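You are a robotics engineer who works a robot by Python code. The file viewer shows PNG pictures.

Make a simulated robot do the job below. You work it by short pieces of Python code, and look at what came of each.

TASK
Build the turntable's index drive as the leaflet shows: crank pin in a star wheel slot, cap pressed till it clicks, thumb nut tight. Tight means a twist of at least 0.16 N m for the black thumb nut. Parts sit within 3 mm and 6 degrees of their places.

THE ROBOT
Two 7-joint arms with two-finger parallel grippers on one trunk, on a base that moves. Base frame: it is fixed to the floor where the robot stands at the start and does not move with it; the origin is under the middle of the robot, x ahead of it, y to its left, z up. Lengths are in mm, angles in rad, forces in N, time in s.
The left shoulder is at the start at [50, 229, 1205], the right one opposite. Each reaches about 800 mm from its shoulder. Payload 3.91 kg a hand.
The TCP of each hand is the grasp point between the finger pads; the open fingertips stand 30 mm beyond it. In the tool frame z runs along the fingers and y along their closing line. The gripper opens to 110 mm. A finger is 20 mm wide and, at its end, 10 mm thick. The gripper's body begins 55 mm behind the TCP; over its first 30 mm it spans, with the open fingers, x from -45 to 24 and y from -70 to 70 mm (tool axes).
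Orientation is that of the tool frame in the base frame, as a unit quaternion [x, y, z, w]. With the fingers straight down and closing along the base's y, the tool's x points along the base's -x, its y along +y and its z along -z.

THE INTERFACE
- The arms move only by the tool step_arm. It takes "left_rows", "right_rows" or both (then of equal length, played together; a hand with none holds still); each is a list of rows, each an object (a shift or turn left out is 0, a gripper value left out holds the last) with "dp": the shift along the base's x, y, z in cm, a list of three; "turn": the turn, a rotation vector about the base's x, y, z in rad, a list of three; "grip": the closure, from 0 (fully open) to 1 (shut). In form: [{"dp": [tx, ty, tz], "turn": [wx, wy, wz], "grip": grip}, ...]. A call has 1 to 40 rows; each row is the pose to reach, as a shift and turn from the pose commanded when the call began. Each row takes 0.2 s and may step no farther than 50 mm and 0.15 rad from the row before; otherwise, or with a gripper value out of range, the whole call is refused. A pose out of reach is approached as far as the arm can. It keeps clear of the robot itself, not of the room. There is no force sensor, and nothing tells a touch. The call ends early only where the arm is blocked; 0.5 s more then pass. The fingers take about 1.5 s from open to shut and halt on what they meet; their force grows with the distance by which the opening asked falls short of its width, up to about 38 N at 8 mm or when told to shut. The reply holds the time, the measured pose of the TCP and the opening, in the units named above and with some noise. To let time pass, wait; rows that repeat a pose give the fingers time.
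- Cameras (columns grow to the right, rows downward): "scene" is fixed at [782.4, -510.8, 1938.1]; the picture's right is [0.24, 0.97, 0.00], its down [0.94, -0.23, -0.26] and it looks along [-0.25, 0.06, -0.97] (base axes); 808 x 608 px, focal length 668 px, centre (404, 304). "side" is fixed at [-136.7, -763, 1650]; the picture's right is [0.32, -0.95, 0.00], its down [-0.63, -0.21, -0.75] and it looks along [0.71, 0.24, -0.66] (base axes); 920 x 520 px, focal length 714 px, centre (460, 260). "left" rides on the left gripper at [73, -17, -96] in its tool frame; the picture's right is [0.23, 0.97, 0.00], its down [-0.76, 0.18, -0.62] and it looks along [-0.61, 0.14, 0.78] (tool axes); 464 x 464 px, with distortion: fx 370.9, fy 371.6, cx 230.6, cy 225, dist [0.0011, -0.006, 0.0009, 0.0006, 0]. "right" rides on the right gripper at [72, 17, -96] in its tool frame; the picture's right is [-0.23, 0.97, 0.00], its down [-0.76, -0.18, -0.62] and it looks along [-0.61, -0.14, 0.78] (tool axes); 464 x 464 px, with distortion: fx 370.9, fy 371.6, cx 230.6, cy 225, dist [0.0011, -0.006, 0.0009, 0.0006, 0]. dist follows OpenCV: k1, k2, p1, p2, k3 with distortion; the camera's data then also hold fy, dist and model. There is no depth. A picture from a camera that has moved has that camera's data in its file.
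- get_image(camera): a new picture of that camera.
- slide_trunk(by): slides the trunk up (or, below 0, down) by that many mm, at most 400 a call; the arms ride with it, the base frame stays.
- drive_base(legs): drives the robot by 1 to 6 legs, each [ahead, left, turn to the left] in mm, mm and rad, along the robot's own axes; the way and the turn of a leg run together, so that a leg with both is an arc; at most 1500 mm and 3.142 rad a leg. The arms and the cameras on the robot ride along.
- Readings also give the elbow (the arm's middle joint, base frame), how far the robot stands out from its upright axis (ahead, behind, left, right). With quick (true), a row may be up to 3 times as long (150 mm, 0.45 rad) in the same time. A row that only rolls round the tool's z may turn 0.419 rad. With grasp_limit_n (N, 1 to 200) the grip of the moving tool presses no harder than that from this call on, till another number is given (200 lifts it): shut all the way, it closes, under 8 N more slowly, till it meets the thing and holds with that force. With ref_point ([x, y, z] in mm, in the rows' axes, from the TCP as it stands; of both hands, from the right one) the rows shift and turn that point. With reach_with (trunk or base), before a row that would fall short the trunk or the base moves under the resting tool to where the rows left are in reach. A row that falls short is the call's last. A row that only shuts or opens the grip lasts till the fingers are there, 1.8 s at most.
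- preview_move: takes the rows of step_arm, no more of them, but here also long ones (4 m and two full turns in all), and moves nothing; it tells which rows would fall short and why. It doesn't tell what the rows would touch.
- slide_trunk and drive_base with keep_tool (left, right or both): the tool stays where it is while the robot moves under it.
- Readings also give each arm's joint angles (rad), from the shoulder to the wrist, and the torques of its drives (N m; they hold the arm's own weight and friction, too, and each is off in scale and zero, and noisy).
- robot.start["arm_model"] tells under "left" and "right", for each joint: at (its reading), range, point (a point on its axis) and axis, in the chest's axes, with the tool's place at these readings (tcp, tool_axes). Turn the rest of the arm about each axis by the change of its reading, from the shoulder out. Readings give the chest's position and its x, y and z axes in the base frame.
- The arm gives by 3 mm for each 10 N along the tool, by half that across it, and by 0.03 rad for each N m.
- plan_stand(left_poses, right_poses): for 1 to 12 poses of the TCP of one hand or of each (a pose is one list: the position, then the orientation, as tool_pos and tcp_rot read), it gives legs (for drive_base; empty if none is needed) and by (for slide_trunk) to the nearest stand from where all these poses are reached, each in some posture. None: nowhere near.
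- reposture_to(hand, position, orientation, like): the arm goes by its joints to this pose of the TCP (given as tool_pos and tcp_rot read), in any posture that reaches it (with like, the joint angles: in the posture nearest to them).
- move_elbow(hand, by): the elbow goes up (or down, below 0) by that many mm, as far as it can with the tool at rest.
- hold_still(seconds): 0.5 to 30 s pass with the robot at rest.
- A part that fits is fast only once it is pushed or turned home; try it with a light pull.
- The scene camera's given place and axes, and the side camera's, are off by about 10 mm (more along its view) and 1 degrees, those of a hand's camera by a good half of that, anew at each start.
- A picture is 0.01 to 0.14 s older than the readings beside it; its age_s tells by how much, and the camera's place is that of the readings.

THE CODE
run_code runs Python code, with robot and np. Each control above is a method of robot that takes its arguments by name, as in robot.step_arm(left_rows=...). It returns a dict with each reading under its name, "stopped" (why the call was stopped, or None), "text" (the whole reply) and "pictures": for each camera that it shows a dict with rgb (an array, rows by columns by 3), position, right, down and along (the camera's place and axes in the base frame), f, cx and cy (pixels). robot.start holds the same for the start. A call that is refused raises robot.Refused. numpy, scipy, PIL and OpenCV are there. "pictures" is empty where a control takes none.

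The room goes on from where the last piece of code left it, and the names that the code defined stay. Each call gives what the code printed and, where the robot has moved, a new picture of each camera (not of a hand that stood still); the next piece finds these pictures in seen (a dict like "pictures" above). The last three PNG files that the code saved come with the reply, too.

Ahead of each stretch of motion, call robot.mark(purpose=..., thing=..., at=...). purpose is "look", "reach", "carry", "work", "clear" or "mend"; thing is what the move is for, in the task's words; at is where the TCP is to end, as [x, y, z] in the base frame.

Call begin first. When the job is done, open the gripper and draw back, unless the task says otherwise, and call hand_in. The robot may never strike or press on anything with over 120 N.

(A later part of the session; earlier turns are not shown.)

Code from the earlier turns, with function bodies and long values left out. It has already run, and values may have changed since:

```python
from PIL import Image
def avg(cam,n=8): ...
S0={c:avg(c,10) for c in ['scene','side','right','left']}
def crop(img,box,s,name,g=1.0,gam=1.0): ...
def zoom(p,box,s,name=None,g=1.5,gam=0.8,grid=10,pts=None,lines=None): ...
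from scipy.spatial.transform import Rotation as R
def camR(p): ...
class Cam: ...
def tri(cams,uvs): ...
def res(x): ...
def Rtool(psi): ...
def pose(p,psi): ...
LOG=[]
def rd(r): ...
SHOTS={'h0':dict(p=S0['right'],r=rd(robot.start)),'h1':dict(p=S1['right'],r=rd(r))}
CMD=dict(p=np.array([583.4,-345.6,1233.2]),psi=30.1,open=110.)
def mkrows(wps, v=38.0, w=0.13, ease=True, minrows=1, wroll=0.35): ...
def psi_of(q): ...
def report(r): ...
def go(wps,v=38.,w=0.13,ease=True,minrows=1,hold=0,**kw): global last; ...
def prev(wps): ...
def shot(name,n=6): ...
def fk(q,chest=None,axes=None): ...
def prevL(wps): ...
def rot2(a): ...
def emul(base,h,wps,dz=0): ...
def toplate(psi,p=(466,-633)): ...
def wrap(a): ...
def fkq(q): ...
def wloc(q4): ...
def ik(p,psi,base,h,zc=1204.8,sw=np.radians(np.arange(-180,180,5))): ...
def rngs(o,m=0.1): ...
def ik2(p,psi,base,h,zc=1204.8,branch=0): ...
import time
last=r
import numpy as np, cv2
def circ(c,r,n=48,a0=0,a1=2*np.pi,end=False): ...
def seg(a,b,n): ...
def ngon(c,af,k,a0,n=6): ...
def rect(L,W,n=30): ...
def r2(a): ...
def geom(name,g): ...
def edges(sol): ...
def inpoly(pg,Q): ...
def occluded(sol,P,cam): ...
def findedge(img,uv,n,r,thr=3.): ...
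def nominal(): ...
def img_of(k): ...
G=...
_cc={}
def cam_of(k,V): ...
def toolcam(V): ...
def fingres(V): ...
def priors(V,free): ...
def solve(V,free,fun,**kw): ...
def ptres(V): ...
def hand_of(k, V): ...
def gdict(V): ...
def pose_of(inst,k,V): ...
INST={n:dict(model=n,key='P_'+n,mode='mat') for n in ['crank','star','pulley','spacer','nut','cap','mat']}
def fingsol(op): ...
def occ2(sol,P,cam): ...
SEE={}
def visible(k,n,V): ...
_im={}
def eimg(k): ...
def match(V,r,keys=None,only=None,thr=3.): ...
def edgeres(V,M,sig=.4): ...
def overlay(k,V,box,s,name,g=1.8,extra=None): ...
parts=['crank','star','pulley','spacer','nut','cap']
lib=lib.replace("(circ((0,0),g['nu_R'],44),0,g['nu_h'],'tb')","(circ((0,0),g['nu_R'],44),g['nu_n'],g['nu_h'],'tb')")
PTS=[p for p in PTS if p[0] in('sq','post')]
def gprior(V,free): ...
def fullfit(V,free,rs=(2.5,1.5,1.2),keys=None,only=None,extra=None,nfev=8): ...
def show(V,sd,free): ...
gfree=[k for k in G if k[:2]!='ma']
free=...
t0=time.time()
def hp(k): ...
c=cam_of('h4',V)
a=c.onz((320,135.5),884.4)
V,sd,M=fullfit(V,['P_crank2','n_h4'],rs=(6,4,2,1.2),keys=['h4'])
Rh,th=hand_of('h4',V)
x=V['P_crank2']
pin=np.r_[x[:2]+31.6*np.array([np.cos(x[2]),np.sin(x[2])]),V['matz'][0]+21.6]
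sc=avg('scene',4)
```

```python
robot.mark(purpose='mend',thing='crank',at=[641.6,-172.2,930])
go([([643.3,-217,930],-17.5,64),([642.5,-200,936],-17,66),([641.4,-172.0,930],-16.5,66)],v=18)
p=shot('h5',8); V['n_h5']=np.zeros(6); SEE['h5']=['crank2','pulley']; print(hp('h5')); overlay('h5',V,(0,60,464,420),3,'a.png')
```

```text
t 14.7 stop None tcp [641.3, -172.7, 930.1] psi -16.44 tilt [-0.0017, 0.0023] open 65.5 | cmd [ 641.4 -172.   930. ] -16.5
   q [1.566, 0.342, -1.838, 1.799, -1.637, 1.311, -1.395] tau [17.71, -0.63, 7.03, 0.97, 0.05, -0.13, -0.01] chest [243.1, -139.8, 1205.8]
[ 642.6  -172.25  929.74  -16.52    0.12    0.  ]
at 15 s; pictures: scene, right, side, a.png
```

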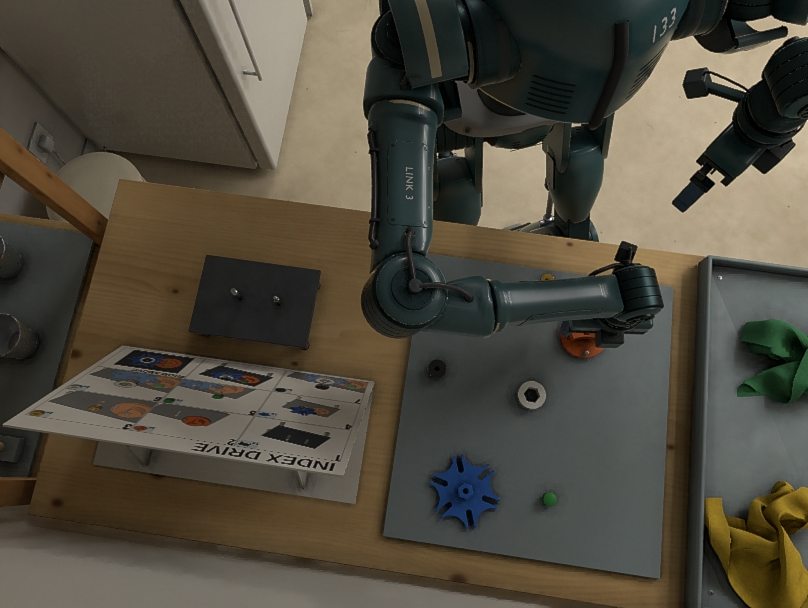

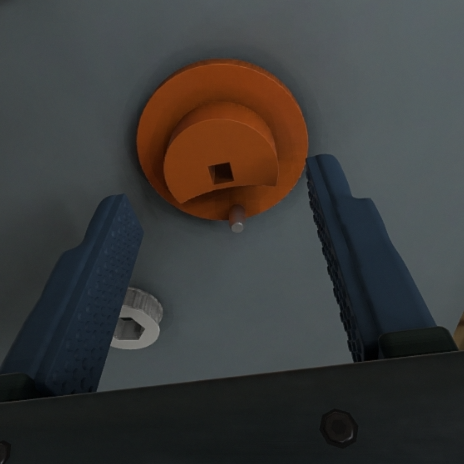

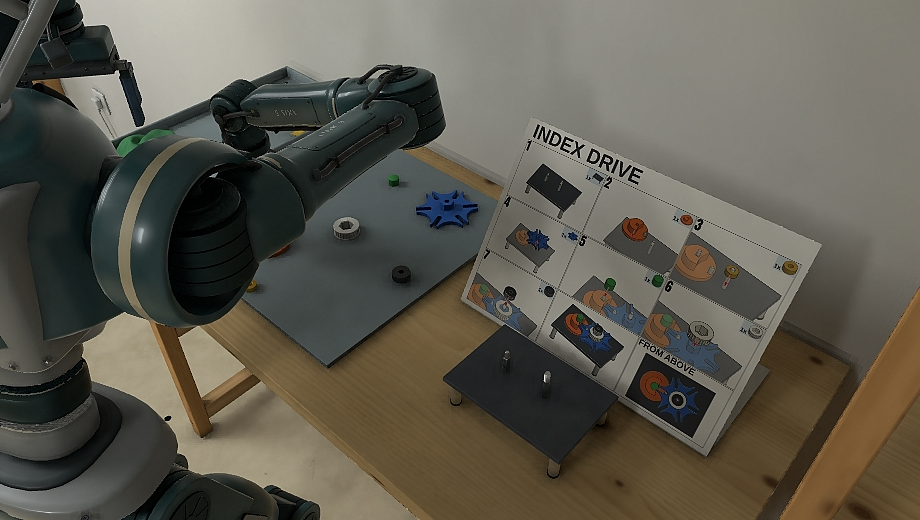

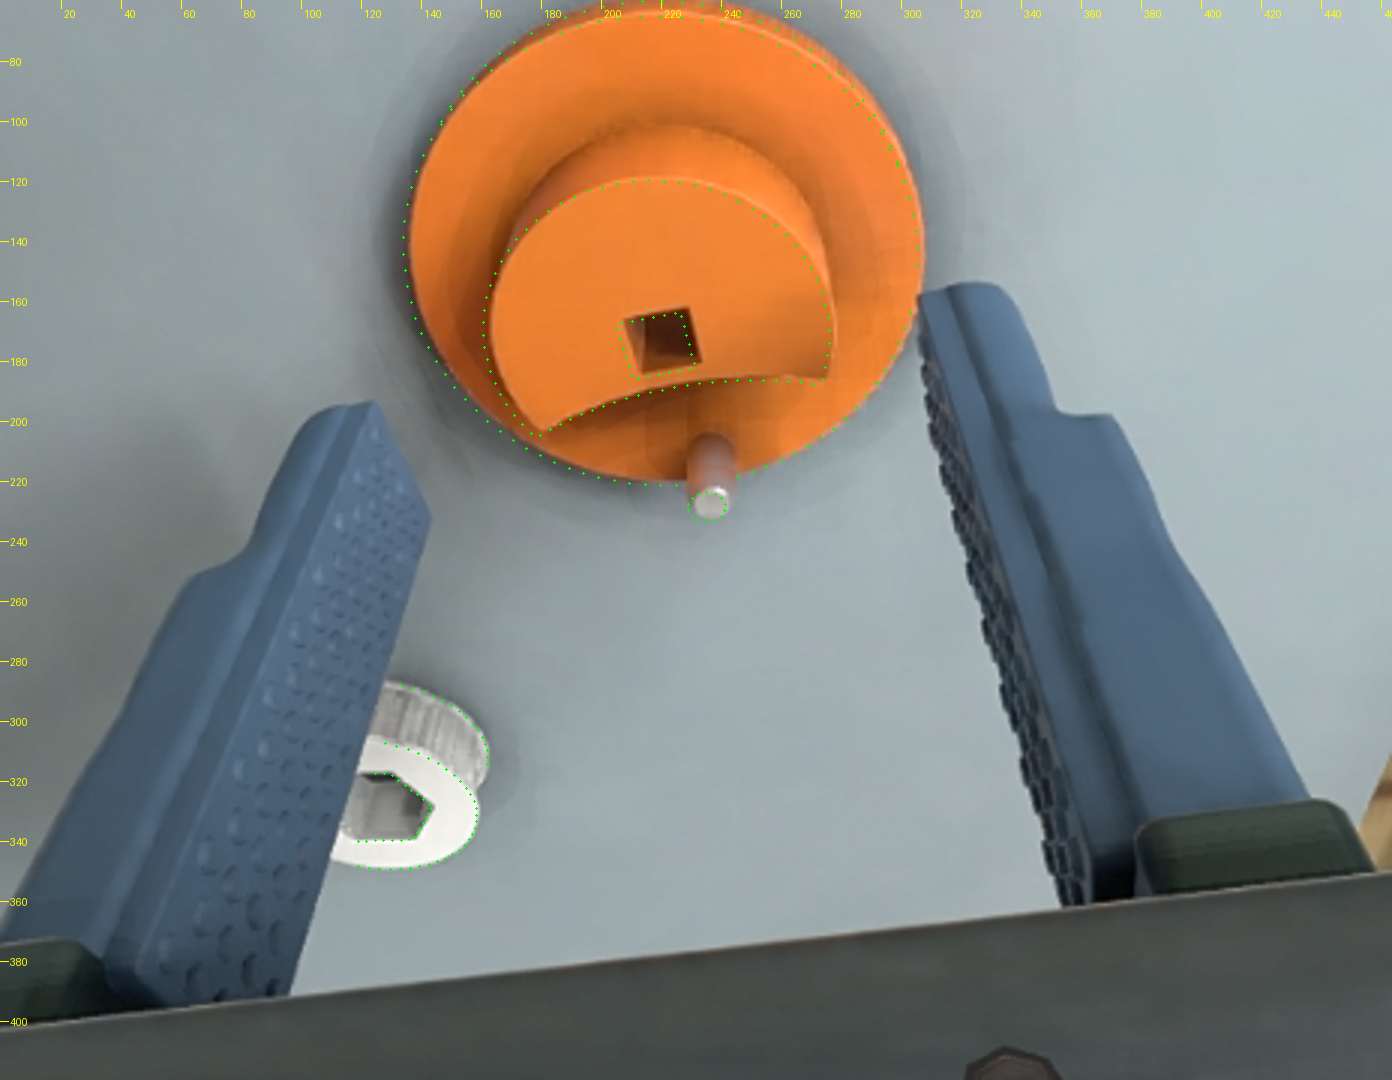

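```python
FC2=[((1,-1),(70.5,204),109.8),((-1,-1),(92.8,240.7),109.8),((1,1),(371,144.6),109.8),((-1,1),(370.8,193),109.8),
((1,-1),(124.3,193.4),65.7),((-1,-1),(143.3,232.2),65.7),((1,1),(305.6,157.7),65.7),((1,-1),(128.5,192.3),61.9),((-1,-1),(147.5,231.5),61.9),((1,1),(300.2,158.7),61.9)]
def fingres(V):
    c=toolcam(V); w,dy,z=V['fing']
    X=np.array([[sx*w,sy*(o/2+dy),z] for (sx,sy),uv,o in FC2]); return np.r_[((c.proj(X)-np.array([f[1] for f in FC2]))/0.8).ravel(),(V['fing']-[10,0,30])/[1,.7,.3]]
SEE['h4']=['pulley']; NT,NR=nominal(); print(NT)
V,sd,M=fullfit(V,['P_crank2','n_h5'],rs=(4,2),keys=['h5'])
free=['scene','side','mount','fing','matz','X_sq','X_post','P_crank2']+['n_'+k for k in SHOTS]+['P_'+n for n in parts+['plate']]+gfree
V,sd,M=fullfit(V,free,rs=(1.5,),nfev=6); show(V,sd,free); print(fingres(V)*.8)
for k in SHOTS: print(k,hp(k),SHOTS[k]['r']['right_tool_pos'])
```

```text
[ 73.57  17.42 -95.63]
edges 284 rms 0.96 cost 83.3
edges 4397 rms 0.48 cost 387.9
scene [ 7.53  2.12  6.39 -0.36 -0.1   1.44] +- [3.67 3.69 1.66 0.2  0.19 0.1 ]
side [ 1.21 -0.75  9.36 -0.24  0.36 -0.22] +- [2.05 1.28 1.73 0.06 0.1  0.07]
mount [ 5.28 -8.59  5.7   0.14 -0.21 -0.33] +- [0.21 0.28 1.07 0.06 0.07 0.08]
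fing [ 9.68  0.98 29.97] +- [0.16 0.33 0.3 ]
matz [859.59] +- [0.96]
X_sq [ 469.66 -632.61  940.81] +- [0.82 0.69 1.16]
X_post [ 444.96 -691.13  949.3 ] +- [0.97 0.82 1.27]
P_crank2 [ 640.99 -171.06  -16.76] +- [0.62 0.43 0.21]
n_h0 [-0.05 -0.06  0.03 -0.   -0.05 -0.  ] +- [0.38 0.36 0.37 0.05 0.06 0.05]
n_h1 [-0.03 -0.   -0.34 -0.04 -0.05  0.01] +- [0.36 0.35 0.36 0.06 0.06 0.05]
n_h2 [ 0.15 -0.02  1.07  0.04  0.03  0.02] +- [0.39 0.35 0.54 0.05 0.06 0.05]
n_h3 [-0.02 -0.19 -0.16  0.01 -0.06 -0.07] +- [0.32 0.3  0.29 0.05 0.06 0.05]
n_h4 [0.29 0.19 0.23 0.04 0.14 0.01] +- [0.45 0.32 0.39 0.08 0.13 0.08]
n_h5 [-0.31  0.04 -0.31 -0.03  0.01  0.08] +- [0.4  0.31 0.34 0.06 0.07 0.11]
P_crank [ 642.72 -217.22  -17.46] +- [0.59 0.4  0.19]
P_star [ 824.61 -427.08  174.41] +- [0.75 0.56 0.11]
P_pulley [ 712.29 -283.94   93.45] +- [0.61 0.43 0.62]
P_spacer [ 537.57 -198.91   -0.  ] +- [0.62 0.41 5.73]
P_nut [ 632.49 -416.82    0.03] +- [0.64 0.42 5.73]
P_cap [ 870.21 -306.45    0.01] +- [0.75 0.6  5.73]
P_plate [ 454.16 -669.29  902.68 -113.62] +- [0.88 0.72 1.21 0.12]
cr_R=37.81 cr_h=7.14 cr_Rh=23.35 cr_Rc=56.07 cr_H=25.13 cr_sq=8.86 cr_a=31.59 cr_pr=2.96 cr_ph=21.60 st_R=55.29 st_w=4.42 st_ri=32.12 st_Rl=23.09 st_h=7.09 st_af=21.62 st_H=20.79 st_ha=0.53 st_hr=4.12 pu_R=22.00 pu_h=14.87 pu_af=22.73 sp_R=10.77 sp_h=8.23 sp_hr=4.17 nu_R=14.68 nu_h=16.01 nu_hr=3.91 ca_R=9.86 ca_h=13.34 pl_L=189.48 pl_W=129.32 pl_t=4.00 nu_n=4.50 
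[ 0.02  0.08  0.36  0.73 -0.1   0.01 -0.03 -1.53 -0.17  0.02 -0.18  0.2  -0.05 -0.2   0.37  0.18  0.02  0.11 -0.13 -0.12 -0.26  1.12 -0.07]
h0 [ 247.82 -334.75 1233.01    0.05    0.07    0.02] [247.5, -334.7, 1232.7]
h1 [ 582.9  -346.36 1233.18   30.09    0.04    0.03] [583.4, -345.6, 1233.4]
h2 [ 488.09 -477.31 1233.41   -0.45    0.07    0.06] [488.4, -476.8, 1233.1]
h3 [ 639.07 -217.36  984.74  -17.87   -0.02   -0.07] [639.2, -218.3, 985.1]
h4 [ 644.91 -215.36  913.87  -17.5     0.02    1.43] [644.2, -214.7, 914.5]
h5 [ 642.04 -172.34  930.21  -16.54    0.09    0.04] [641.3, -172.7, 930.1]
at 15 s; pictures: none, as the robot has not moved
```

```python
def grip(o,**kw):
    global last
    r=robot.step_arm(right_rows=[dict(grip=float(np.clip(1-o/110,0,1)))],**kw); CMD['open']=float(o); last=r; LOG.append(rd(r)); report(r); return r
robot.mark(purpose='reach',thing='crank',at=[640.5,-170.8,900.5])
r=go([([640.5,-170.8,900.5],-16.7,58)],v=12)
if r['right_tool_pos'][2]<903: grip(0)
p=shot('h6',8); V['n_h6']=np.zeros(6); SEE['h6']=['crank2','pulley']; print(hp('h6')); overlay('h6',V,(60,80,400,400),4,'a.png')
```

```text
t 16.4 stop None tcp [640.2, -170.6, 899.8] psi -16.44 tilt [-0.002, 0.0003] open 58.1 | cmd [ 640.5 -170.8  900.5] -16.7
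   q [1.511, 0.323, -1.871, 1.765, -1.688, 1.272, -1.393] tau [18.12, -1.13, 7.01, 1.08, 0.03, -0.05, 0.07] chest [243.1, -139.8, 1205.8]
t 17.4 stop None tcp [640.1, -170.5, 899.8] psi -16.44 tilt [-0.002, 0.0003] open 45.4 | cmd [ 640.5 -170.8  900.5] -16.7
   q [1.511, 0.323, -1.871, 1.765, -1.689, 1.271, -1.393] tau [18.18, -0.5, 7.11, 0.98, 0.09, -0.03, 0.03] chest [243.1, -139.8, 1205.8]
[ 641.36 -171.75  900.88  -16.35    0.15   -0.  ]
at 17 s; pictures: scene, right, side, a.png
```

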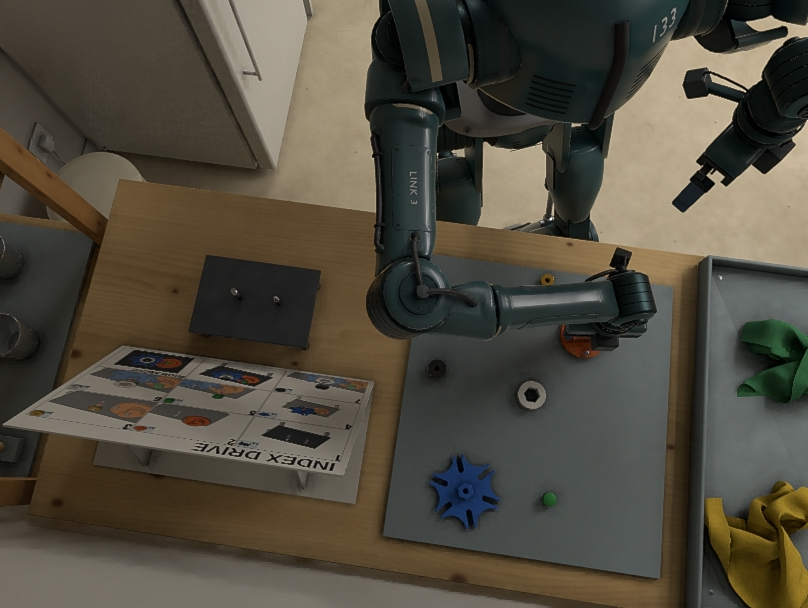

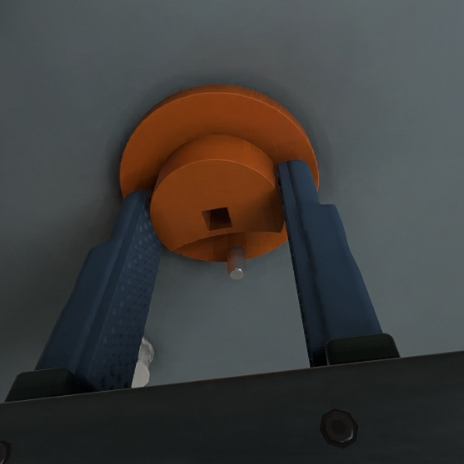

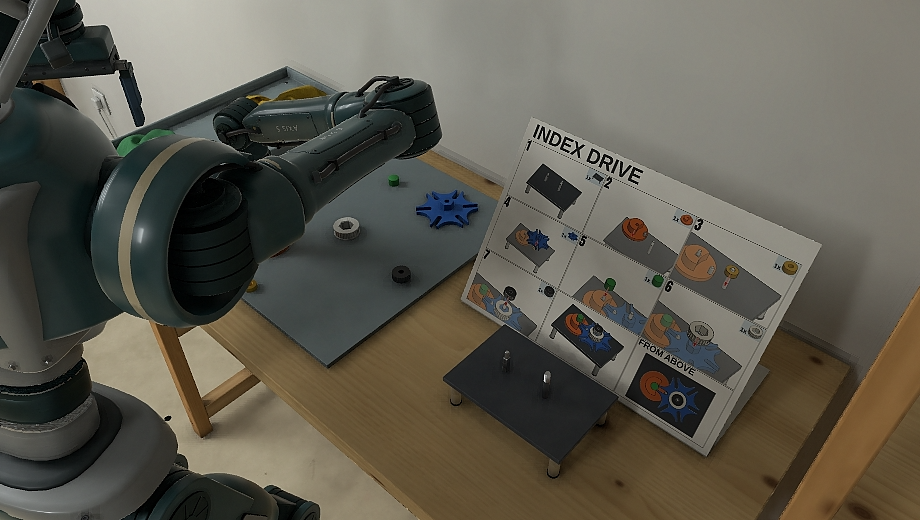

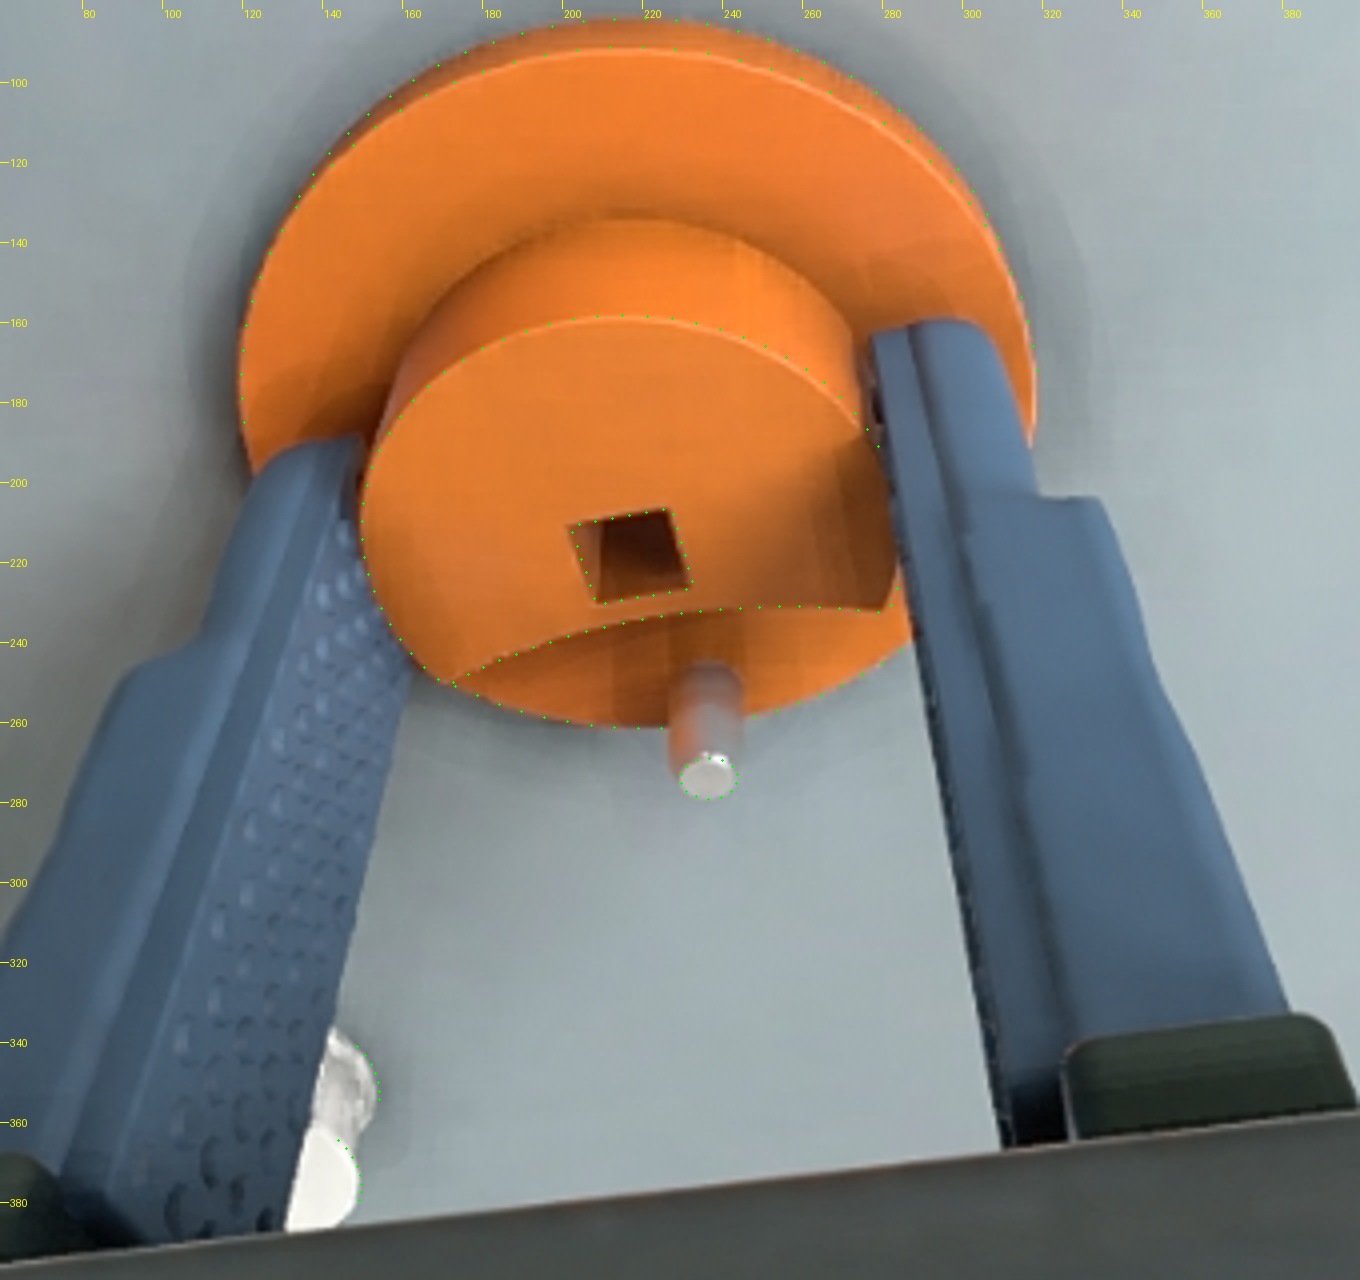

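```python
wps=[([640.5,-171,935],-18,0),([635,-230,985],-35,0),([605,-380,1003],-75,0),([555,-470,1003],-103,0),([518,-523,1000],-113.6,0)]
rows,e=mkrows(wps+[([469.7,-632.6,1000],-113.6,0),([469.7,-632.6,944],-113.6,0)]); t=robot.preview_move(right_rows=rows)['text']; print(len(rows),t)
if 'every row' in t:
    robot.mark(purpose='carry',thing='crank',at=[469.7,-632.6,944])
    go(wps); p=shot('h7',8); V['n_h7']=np.zeros(6); SEE['h7']=['plate']; print(hp('h7'))
    c=cam_of('h7',V); overlay('h7',V,(0,0,464,420),3,'a.png',extra=[c.proj(V['X_sq']),c.proj(V['X_post'])])
```

```text
21 every row is in reach
t 21.0 stop None tcp [518.6, -523.5, 1000.4] psi -113.67 tilt [0.0005, -0.0044] open 45.4 | cmd [ 518. -523. 1000.] -113.6
   q [1.758, 1.731, -1.799, 2.347, -1.627, 1.562, -0.546] tau [4.64, -1.81, 6.29, 1.04, 0.06, 0.05, -0.01] chest [244.1, -140.7, 1205.0]
[ 516.9  -523.41 1000.17 -113.69   -0.22    0.29]
at 21 s; pictures: scene, right, side, a.png
```

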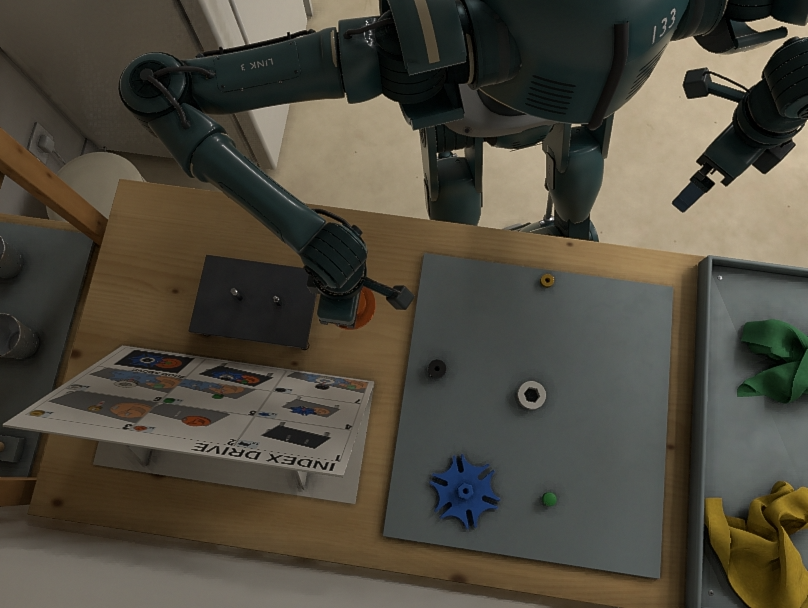

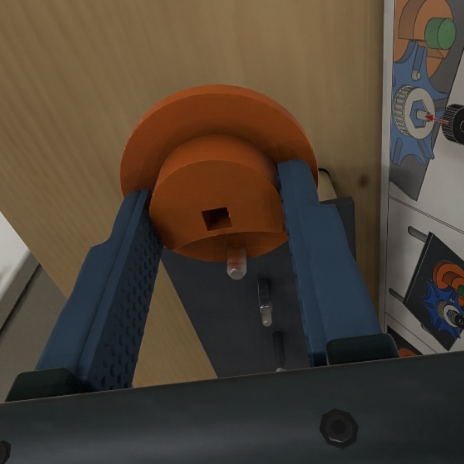

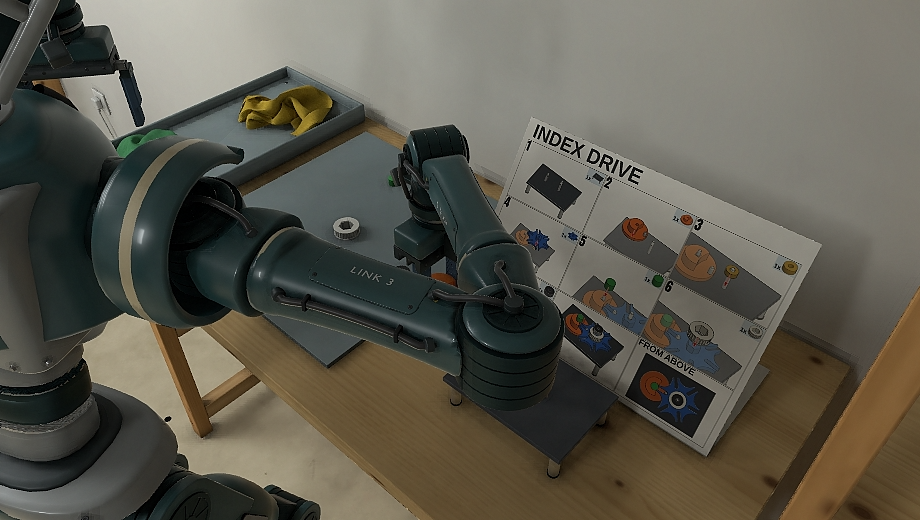

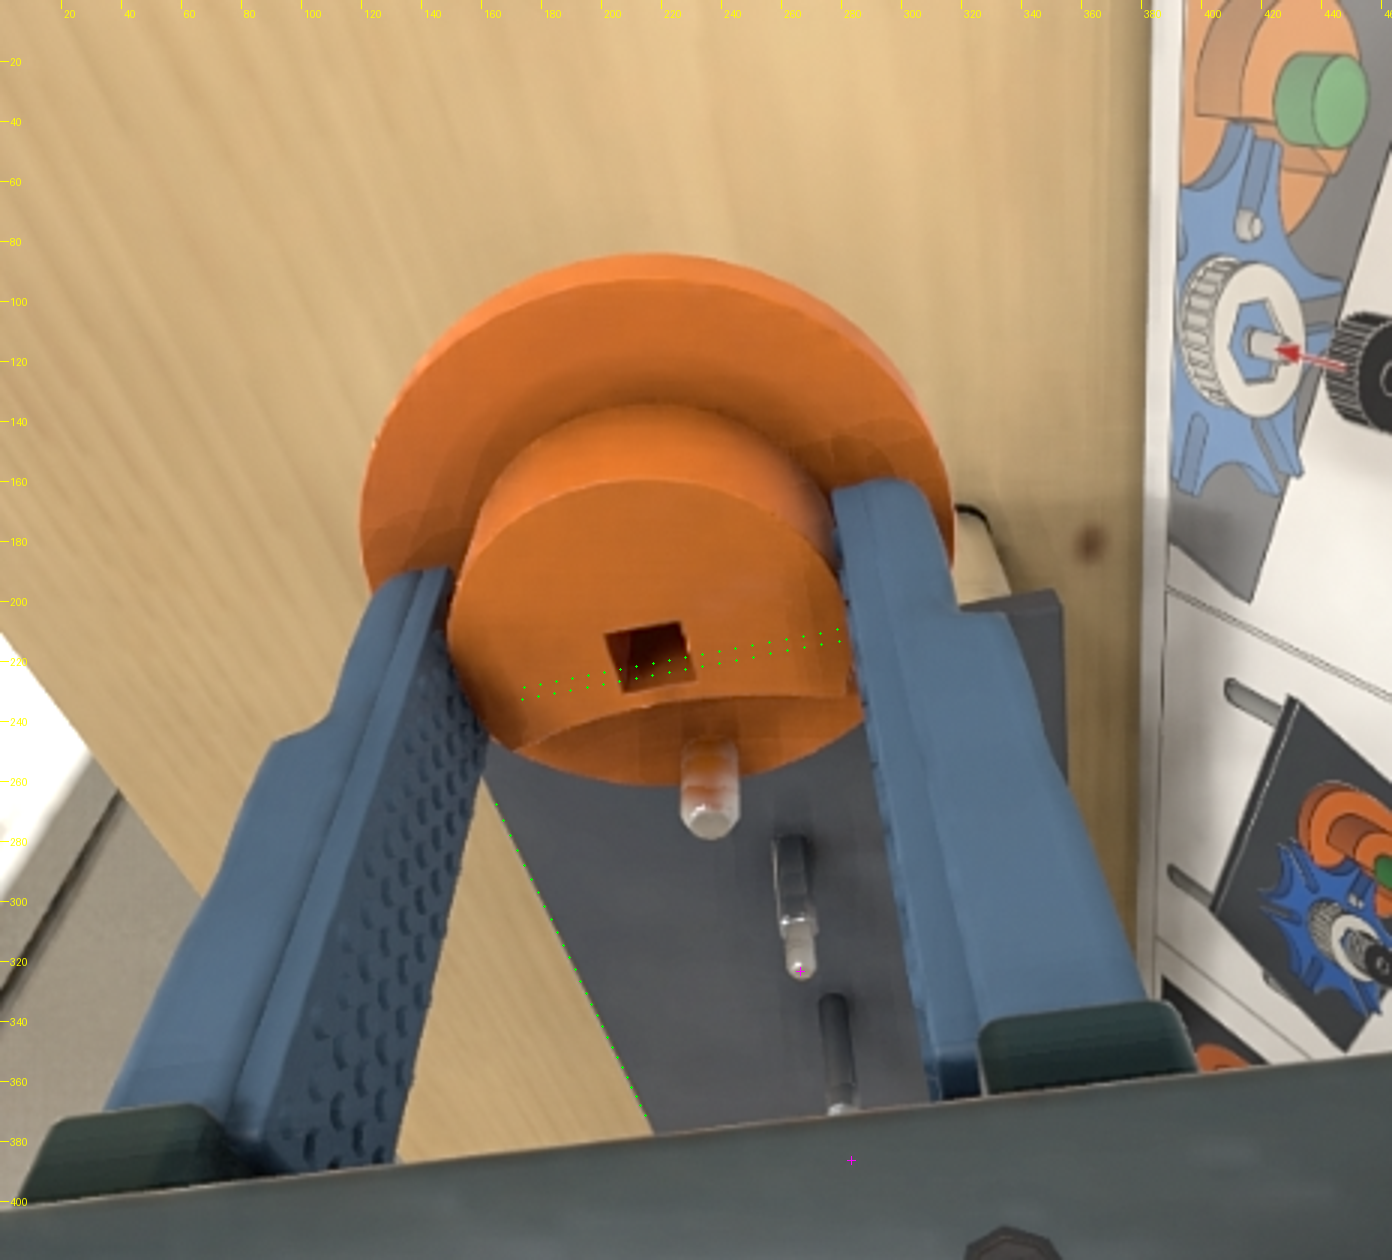

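```python
p=shot('h7',20); _cc.pop('h7',None); _im.pop('h7',None)
print(p['position'])
V['H_crank']=np.array([0,0,-41.2,0,0,0.]); INST['hcrank']=dict(model='crank',key='H_crank',mode='tool'); SEE['h7']=['hcrank','plate']
V,sd,M=fullfit(V,['H_crank'],rs=(4,2,1.2),keys=['h7'],only=['hcrank']); show(V,sd,['H_crank'])
def w2p(X):
    Rm,t=pose_of(INST['plate'],None,V); return (np.array(X)-t)@Rm
def p2w(X):
    Rm,t=pose_of(INST['plate'],None,V); return np.array(X)@Rm.T+t
print(w2p(V['X_sq']),w2p(V['X_post']))
def sqlines(k,x0,y0,a=4,h=27,rot=0):
    c=cam_of(k,V); q=(np.array([[a,a],[-a,a],[-a,-a],[a,-a],[a,a]])@r2(rot).T)+[x0,y0]
    return [c.proj(p2w(np.c_[q,np.full(5,z)])) for z in(0,h)]
a=w2p(V['X_sq'])
zoom(p,(245,268,295,376),13,'a.png',g=2.2,gam=.7)
zoom(p,(245,268,295,376),13,'b.png',g=2.2,gam=.7,lines=sqlines('h7',a[0],a[1]))
im1=zoom(S0['side'],(494,345,520,378),22,None,g=2.2,gam=.7);im2=zoom(S0['side'],(494,345,520,378),22,None,g=2.2,gam=.7,lines=sqlines('side',a[0],a[1]))
im3=zoom(SHOTS['h2']['p'],(60,40,86,68),22,None,g=2.2,gam=.7);im4=zoom(SHOTS['h2']['p'],(60,40,86,68),22,None,g=2.2,gam=.7,lines=sqlines('h2',a[0],a[1]))
Image.fromarray(np.vstack([np.hstack([im1,im2]),np.hstack([im3,im4])])).save('c.png')
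```

```text
[ 562.1 -462.5 1095.6]
edges 187 rms 1.08 cost 82.4
H_crank [ -0.37   0.3  -41.52  -0.19   0.5    0.19] +- [0.05 0.04 0.07 0.19 0.12 0.08]

[-39.82  -0.49  38.13] [23.7   0.32 46.63]
at 21 s; pictures: a.png, b.png, c.png
```

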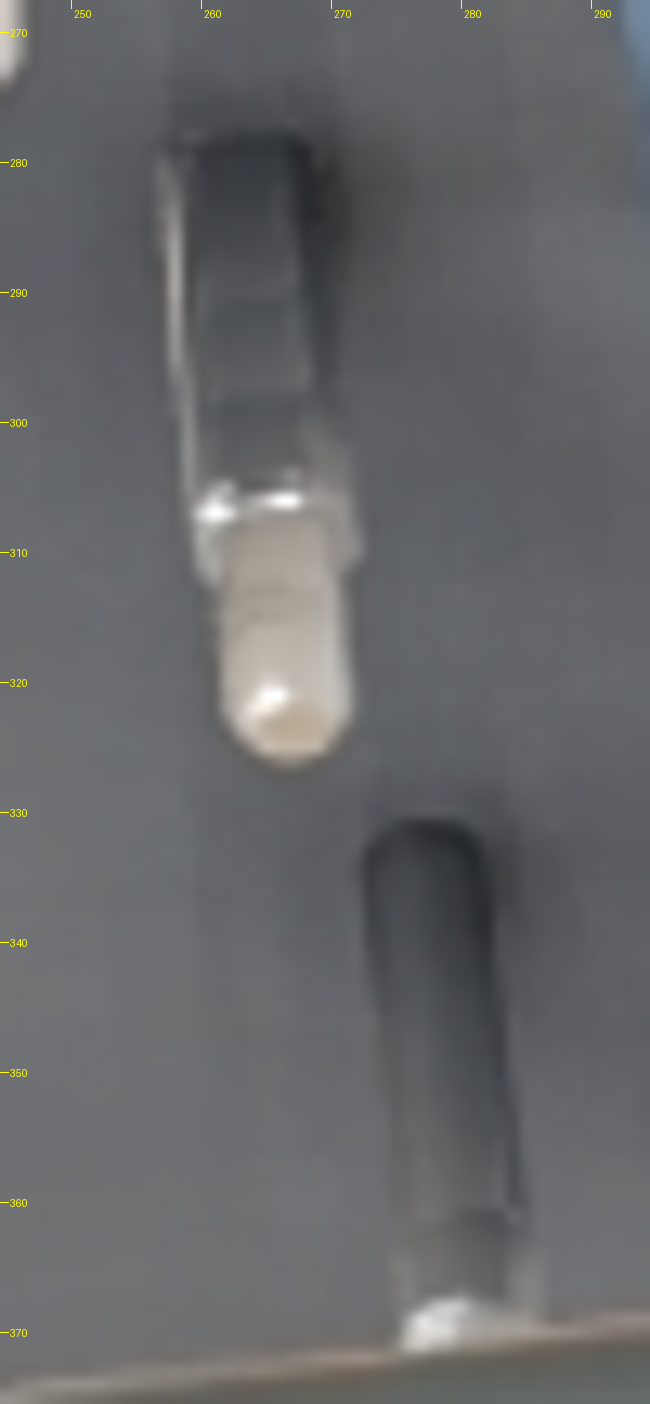

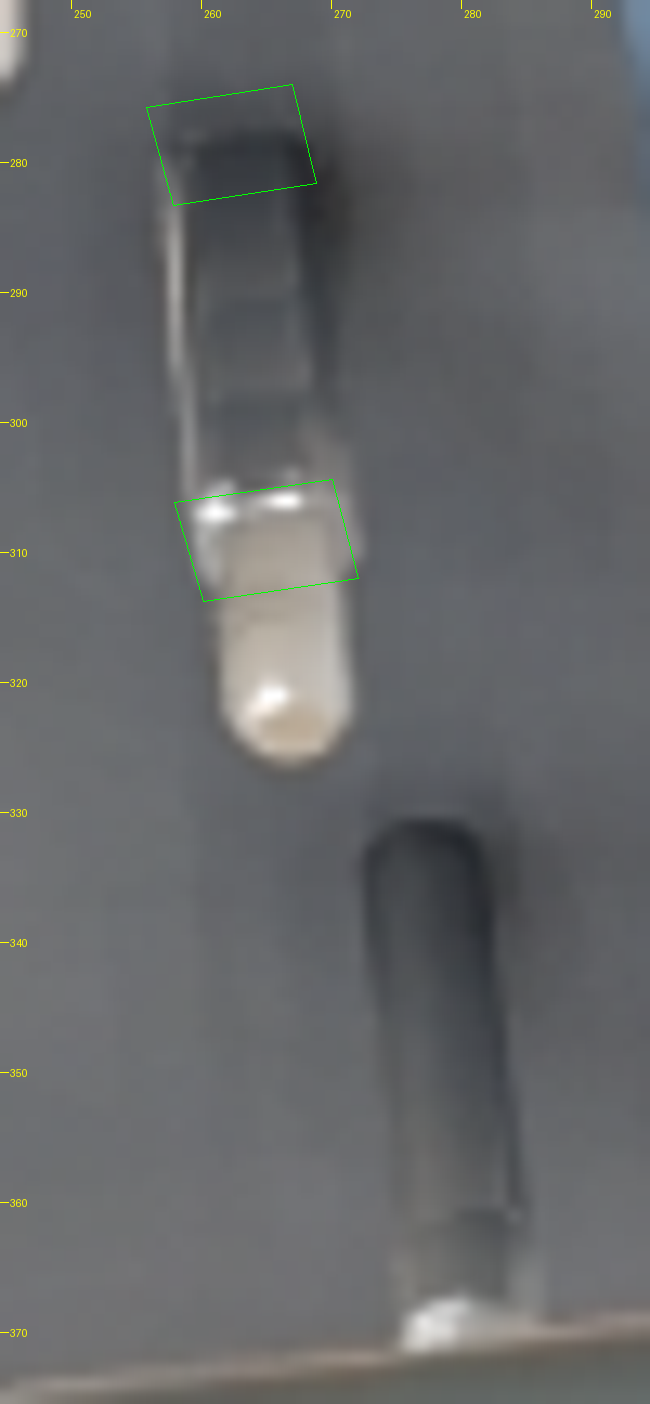

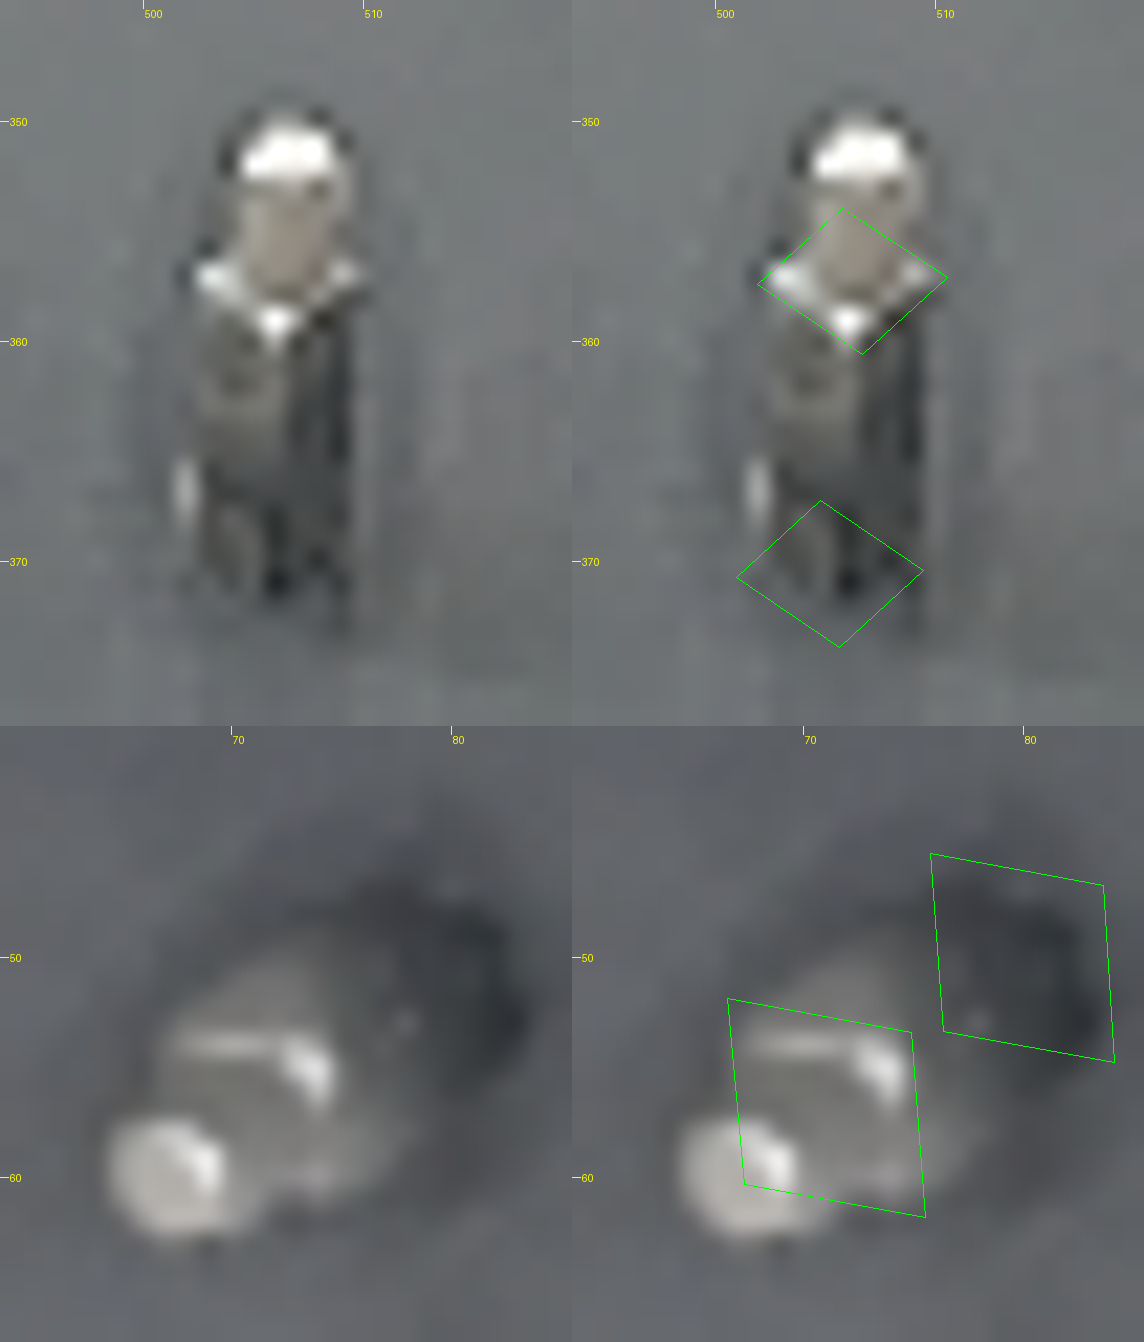

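```python
PTS.append(('sq','h7',np.array([266.9,323.2])))
NT,NR=nominal(); print(NT)
SEE['h6']=['pulley']
def ex1(V):
    Rm,t=pose_of(INST['plate'],None,V); a=(V['X_sq']-t)@Rm; b=(V['X_post']-t)@Rm; c=cam_of('h7',V)
    return np.r_[(c.proj(Rm@[a[0]-4,a[1],0]+t)-[263,277.9])/.7,(c.proj(Rm@[b[0]-3.8,b[1],0]+t)-[276.8,330.6])/.7,(a[1]-b[1])/.15]
free=['scene','side','mount','fing','matz','X_sq','X_post','P_crank2','H_crank']+['n_'+k for k in SHOTS]+['P_'+n for n in parts+['plate']]+['pl_L','pl_W','pl_t','cr_R','cr_Rh','cr_H','cr_h','cr_ph','cr_a','cr_Rc']
V,sd,M=fullfit(V,free,rs=(2,1.5),nfev=5,extra=ex1); show(V,sd,free); print(ex1(V),ptres(V)*.35); print(w2p(V['X_sq']),w2p(V['X_post']))
for k in SHOTS: print(k,hp(k),SHOTS[k]['r']['right_tool_pos'])
overlay('side',V,(430,315,630,475),7,'a.png'); overlay('scene',V,(180,245,335,360),9,'b.png')
```

```text
[ 73.3   17.06 -95.75]
edges 4750 rms 0.53 cost 509.0
scene [ 9.46  3.24  6.3  -0.31 -0.21  1.46] +- [2.71 3.67 1.24 0.19 0.14 0.08]
side [ 1.97 -0.21  9.89 -0.23  0.33 -0.2 ] +- [1.56 1.17 1.29 0.05 0.08 0.06]
mount [ 5.51 -8.78  6.08  0.14 -0.23 -0.33] +- [0.21 0.42 0.96 0.05 0.07 0.07]
fing [ 9.65  0.74 29.63] +- [0.16 0.27 0.6 ]
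matz [859.04] +- [0.95]
X_sq [ 469.95 -632.97  939.52] +- [0.58 0.52 1.01]
X_post [ 443.56 -690.92  949.14] +- [1.04 0.83 1.45]
P_crank2 [ 640.91 -170.94  -16.74] +- [0.53 0.39 0.21]
H_crank [ -0.13   0.22 -41.91  -0.14   0.49   0.26] +- [0.46 0.16 0.93 0.21 0.13 0.1 ]
n_h0 [-0.1  -0.02 -0.12  0.   -0.05  0.02] +- [0.39 0.32 0.37 0.05 0.06 0.05]
n_h1 [-0.07 -0.   -0.23 -0.04 -0.06  0.01] +- [0.36 0.35 0.31 0.05 0.06 0.05]
n_h2 [0.11 0.07 0.97 0.05 0.03 0.02] +- [0.37 0.34 0.49 0.05 0.06 0.05]
n_h3 [-0.25 -0.2  -0.04  0.01 -0.04 -0.09] +- [0.32 0.28 0.27 0.05 0.06 0.05]
n_h4 [0.17 0.17 0.31 0.05 0.13 0.02] +- [0.38 0.31 0.4  0.08 0.11 0.09]
n_h5 [-0.36 -0.14 -0.32 -0.05 -0.01  0.08] +- [0.39 0.32 0.32 0.07 0.07 0.11]
n_h6 [ 0.18  0.11 -0.06 -0.02  0.04 -0.01] +- [0.35 0.34 0.39 0.08 0.08 0.08]
n_h7 [-0.05 -0.3   0.    0.09 -0.09 -0.  ] +- [0.38 0.49 0.39 0.11 0.11 0.08]
P_crank [ 642.71 -217.29  -17.41] +- [0.48 0.36 0.18]
P_star [ 824.7  -427.11  174.42] +- [0.49 0.53 0.1 ]
P_pulley [ 712.38 -284.     93.32] +- [0.46 0.41 0.62]
P_spacer [ 537.69 -198.88   -0.02] +- [0.52 0.35 5.73]
P_nut [ 632.57 -416.82    0.02] +- [0.45 0.36 5.73]
P_cap [ 870.27 -306.47    0.03] +- [0.51 0.59 5.73]
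P_plate [ 454.02 -669.47  902.03 -113.6 ] +- [0.61 0.48 0.94 0.09]
pl_L=189.91 pl_W=129.69 pl_t=5.47 cr_R=37.74 cr_Rh=23.28 cr_H=25.33 cr_h=7.51 cr_ph=22.06 cr_a=31.49 cr_Rc=56.09 
[-0.77 -3.06 -2.36 -1.31  6.61] [-0.18  0.42  0.06  0.32 -0.1  -0.74 -0.85  0.98 -0.51 -0.04  0.16  0.22  0.45  0.09]
[-39.83  -0.01  37.5 ] [23.84 -1.   47.12]
h0 [ 247.47 -334.48 1233.04    0.03    0.07    0.01] [247.5, -334.7, 1232.7]
h1 [ 582.59 -346.26 1232.99   30.08    0.04    0.  ] [583.4, -345.6, 1233.4]
h2 [ 487.82 -477.05 1233.43   -0.47    0.07    0.04] [488.4, -476.8, 1233.1]
h3 [ 638.85 -217.19  984.53  -17.86   -0.03   -0.09] [639.2, -218.3, 985.1]
h4 [ 644.7  -215.12  913.68  -17.52    0.03    1.4 ] [644.2, -214.7, 914.5]
h5 [ 641.72 -171.99  930.04  -16.56    0.06   -0.01] [641.3, -172.7, 930.1]
h6 [ 641.39 -171.19  900.91  -16.32    0.12   -0.  ] [640.1, -170.5, 899.8]
h7 [ 517.31 -522.85  999.76 -113.75   -0.12    0.22] [518.6, -523.5, 1000.4]
at 21 s; pictures: a.png, b.png
```

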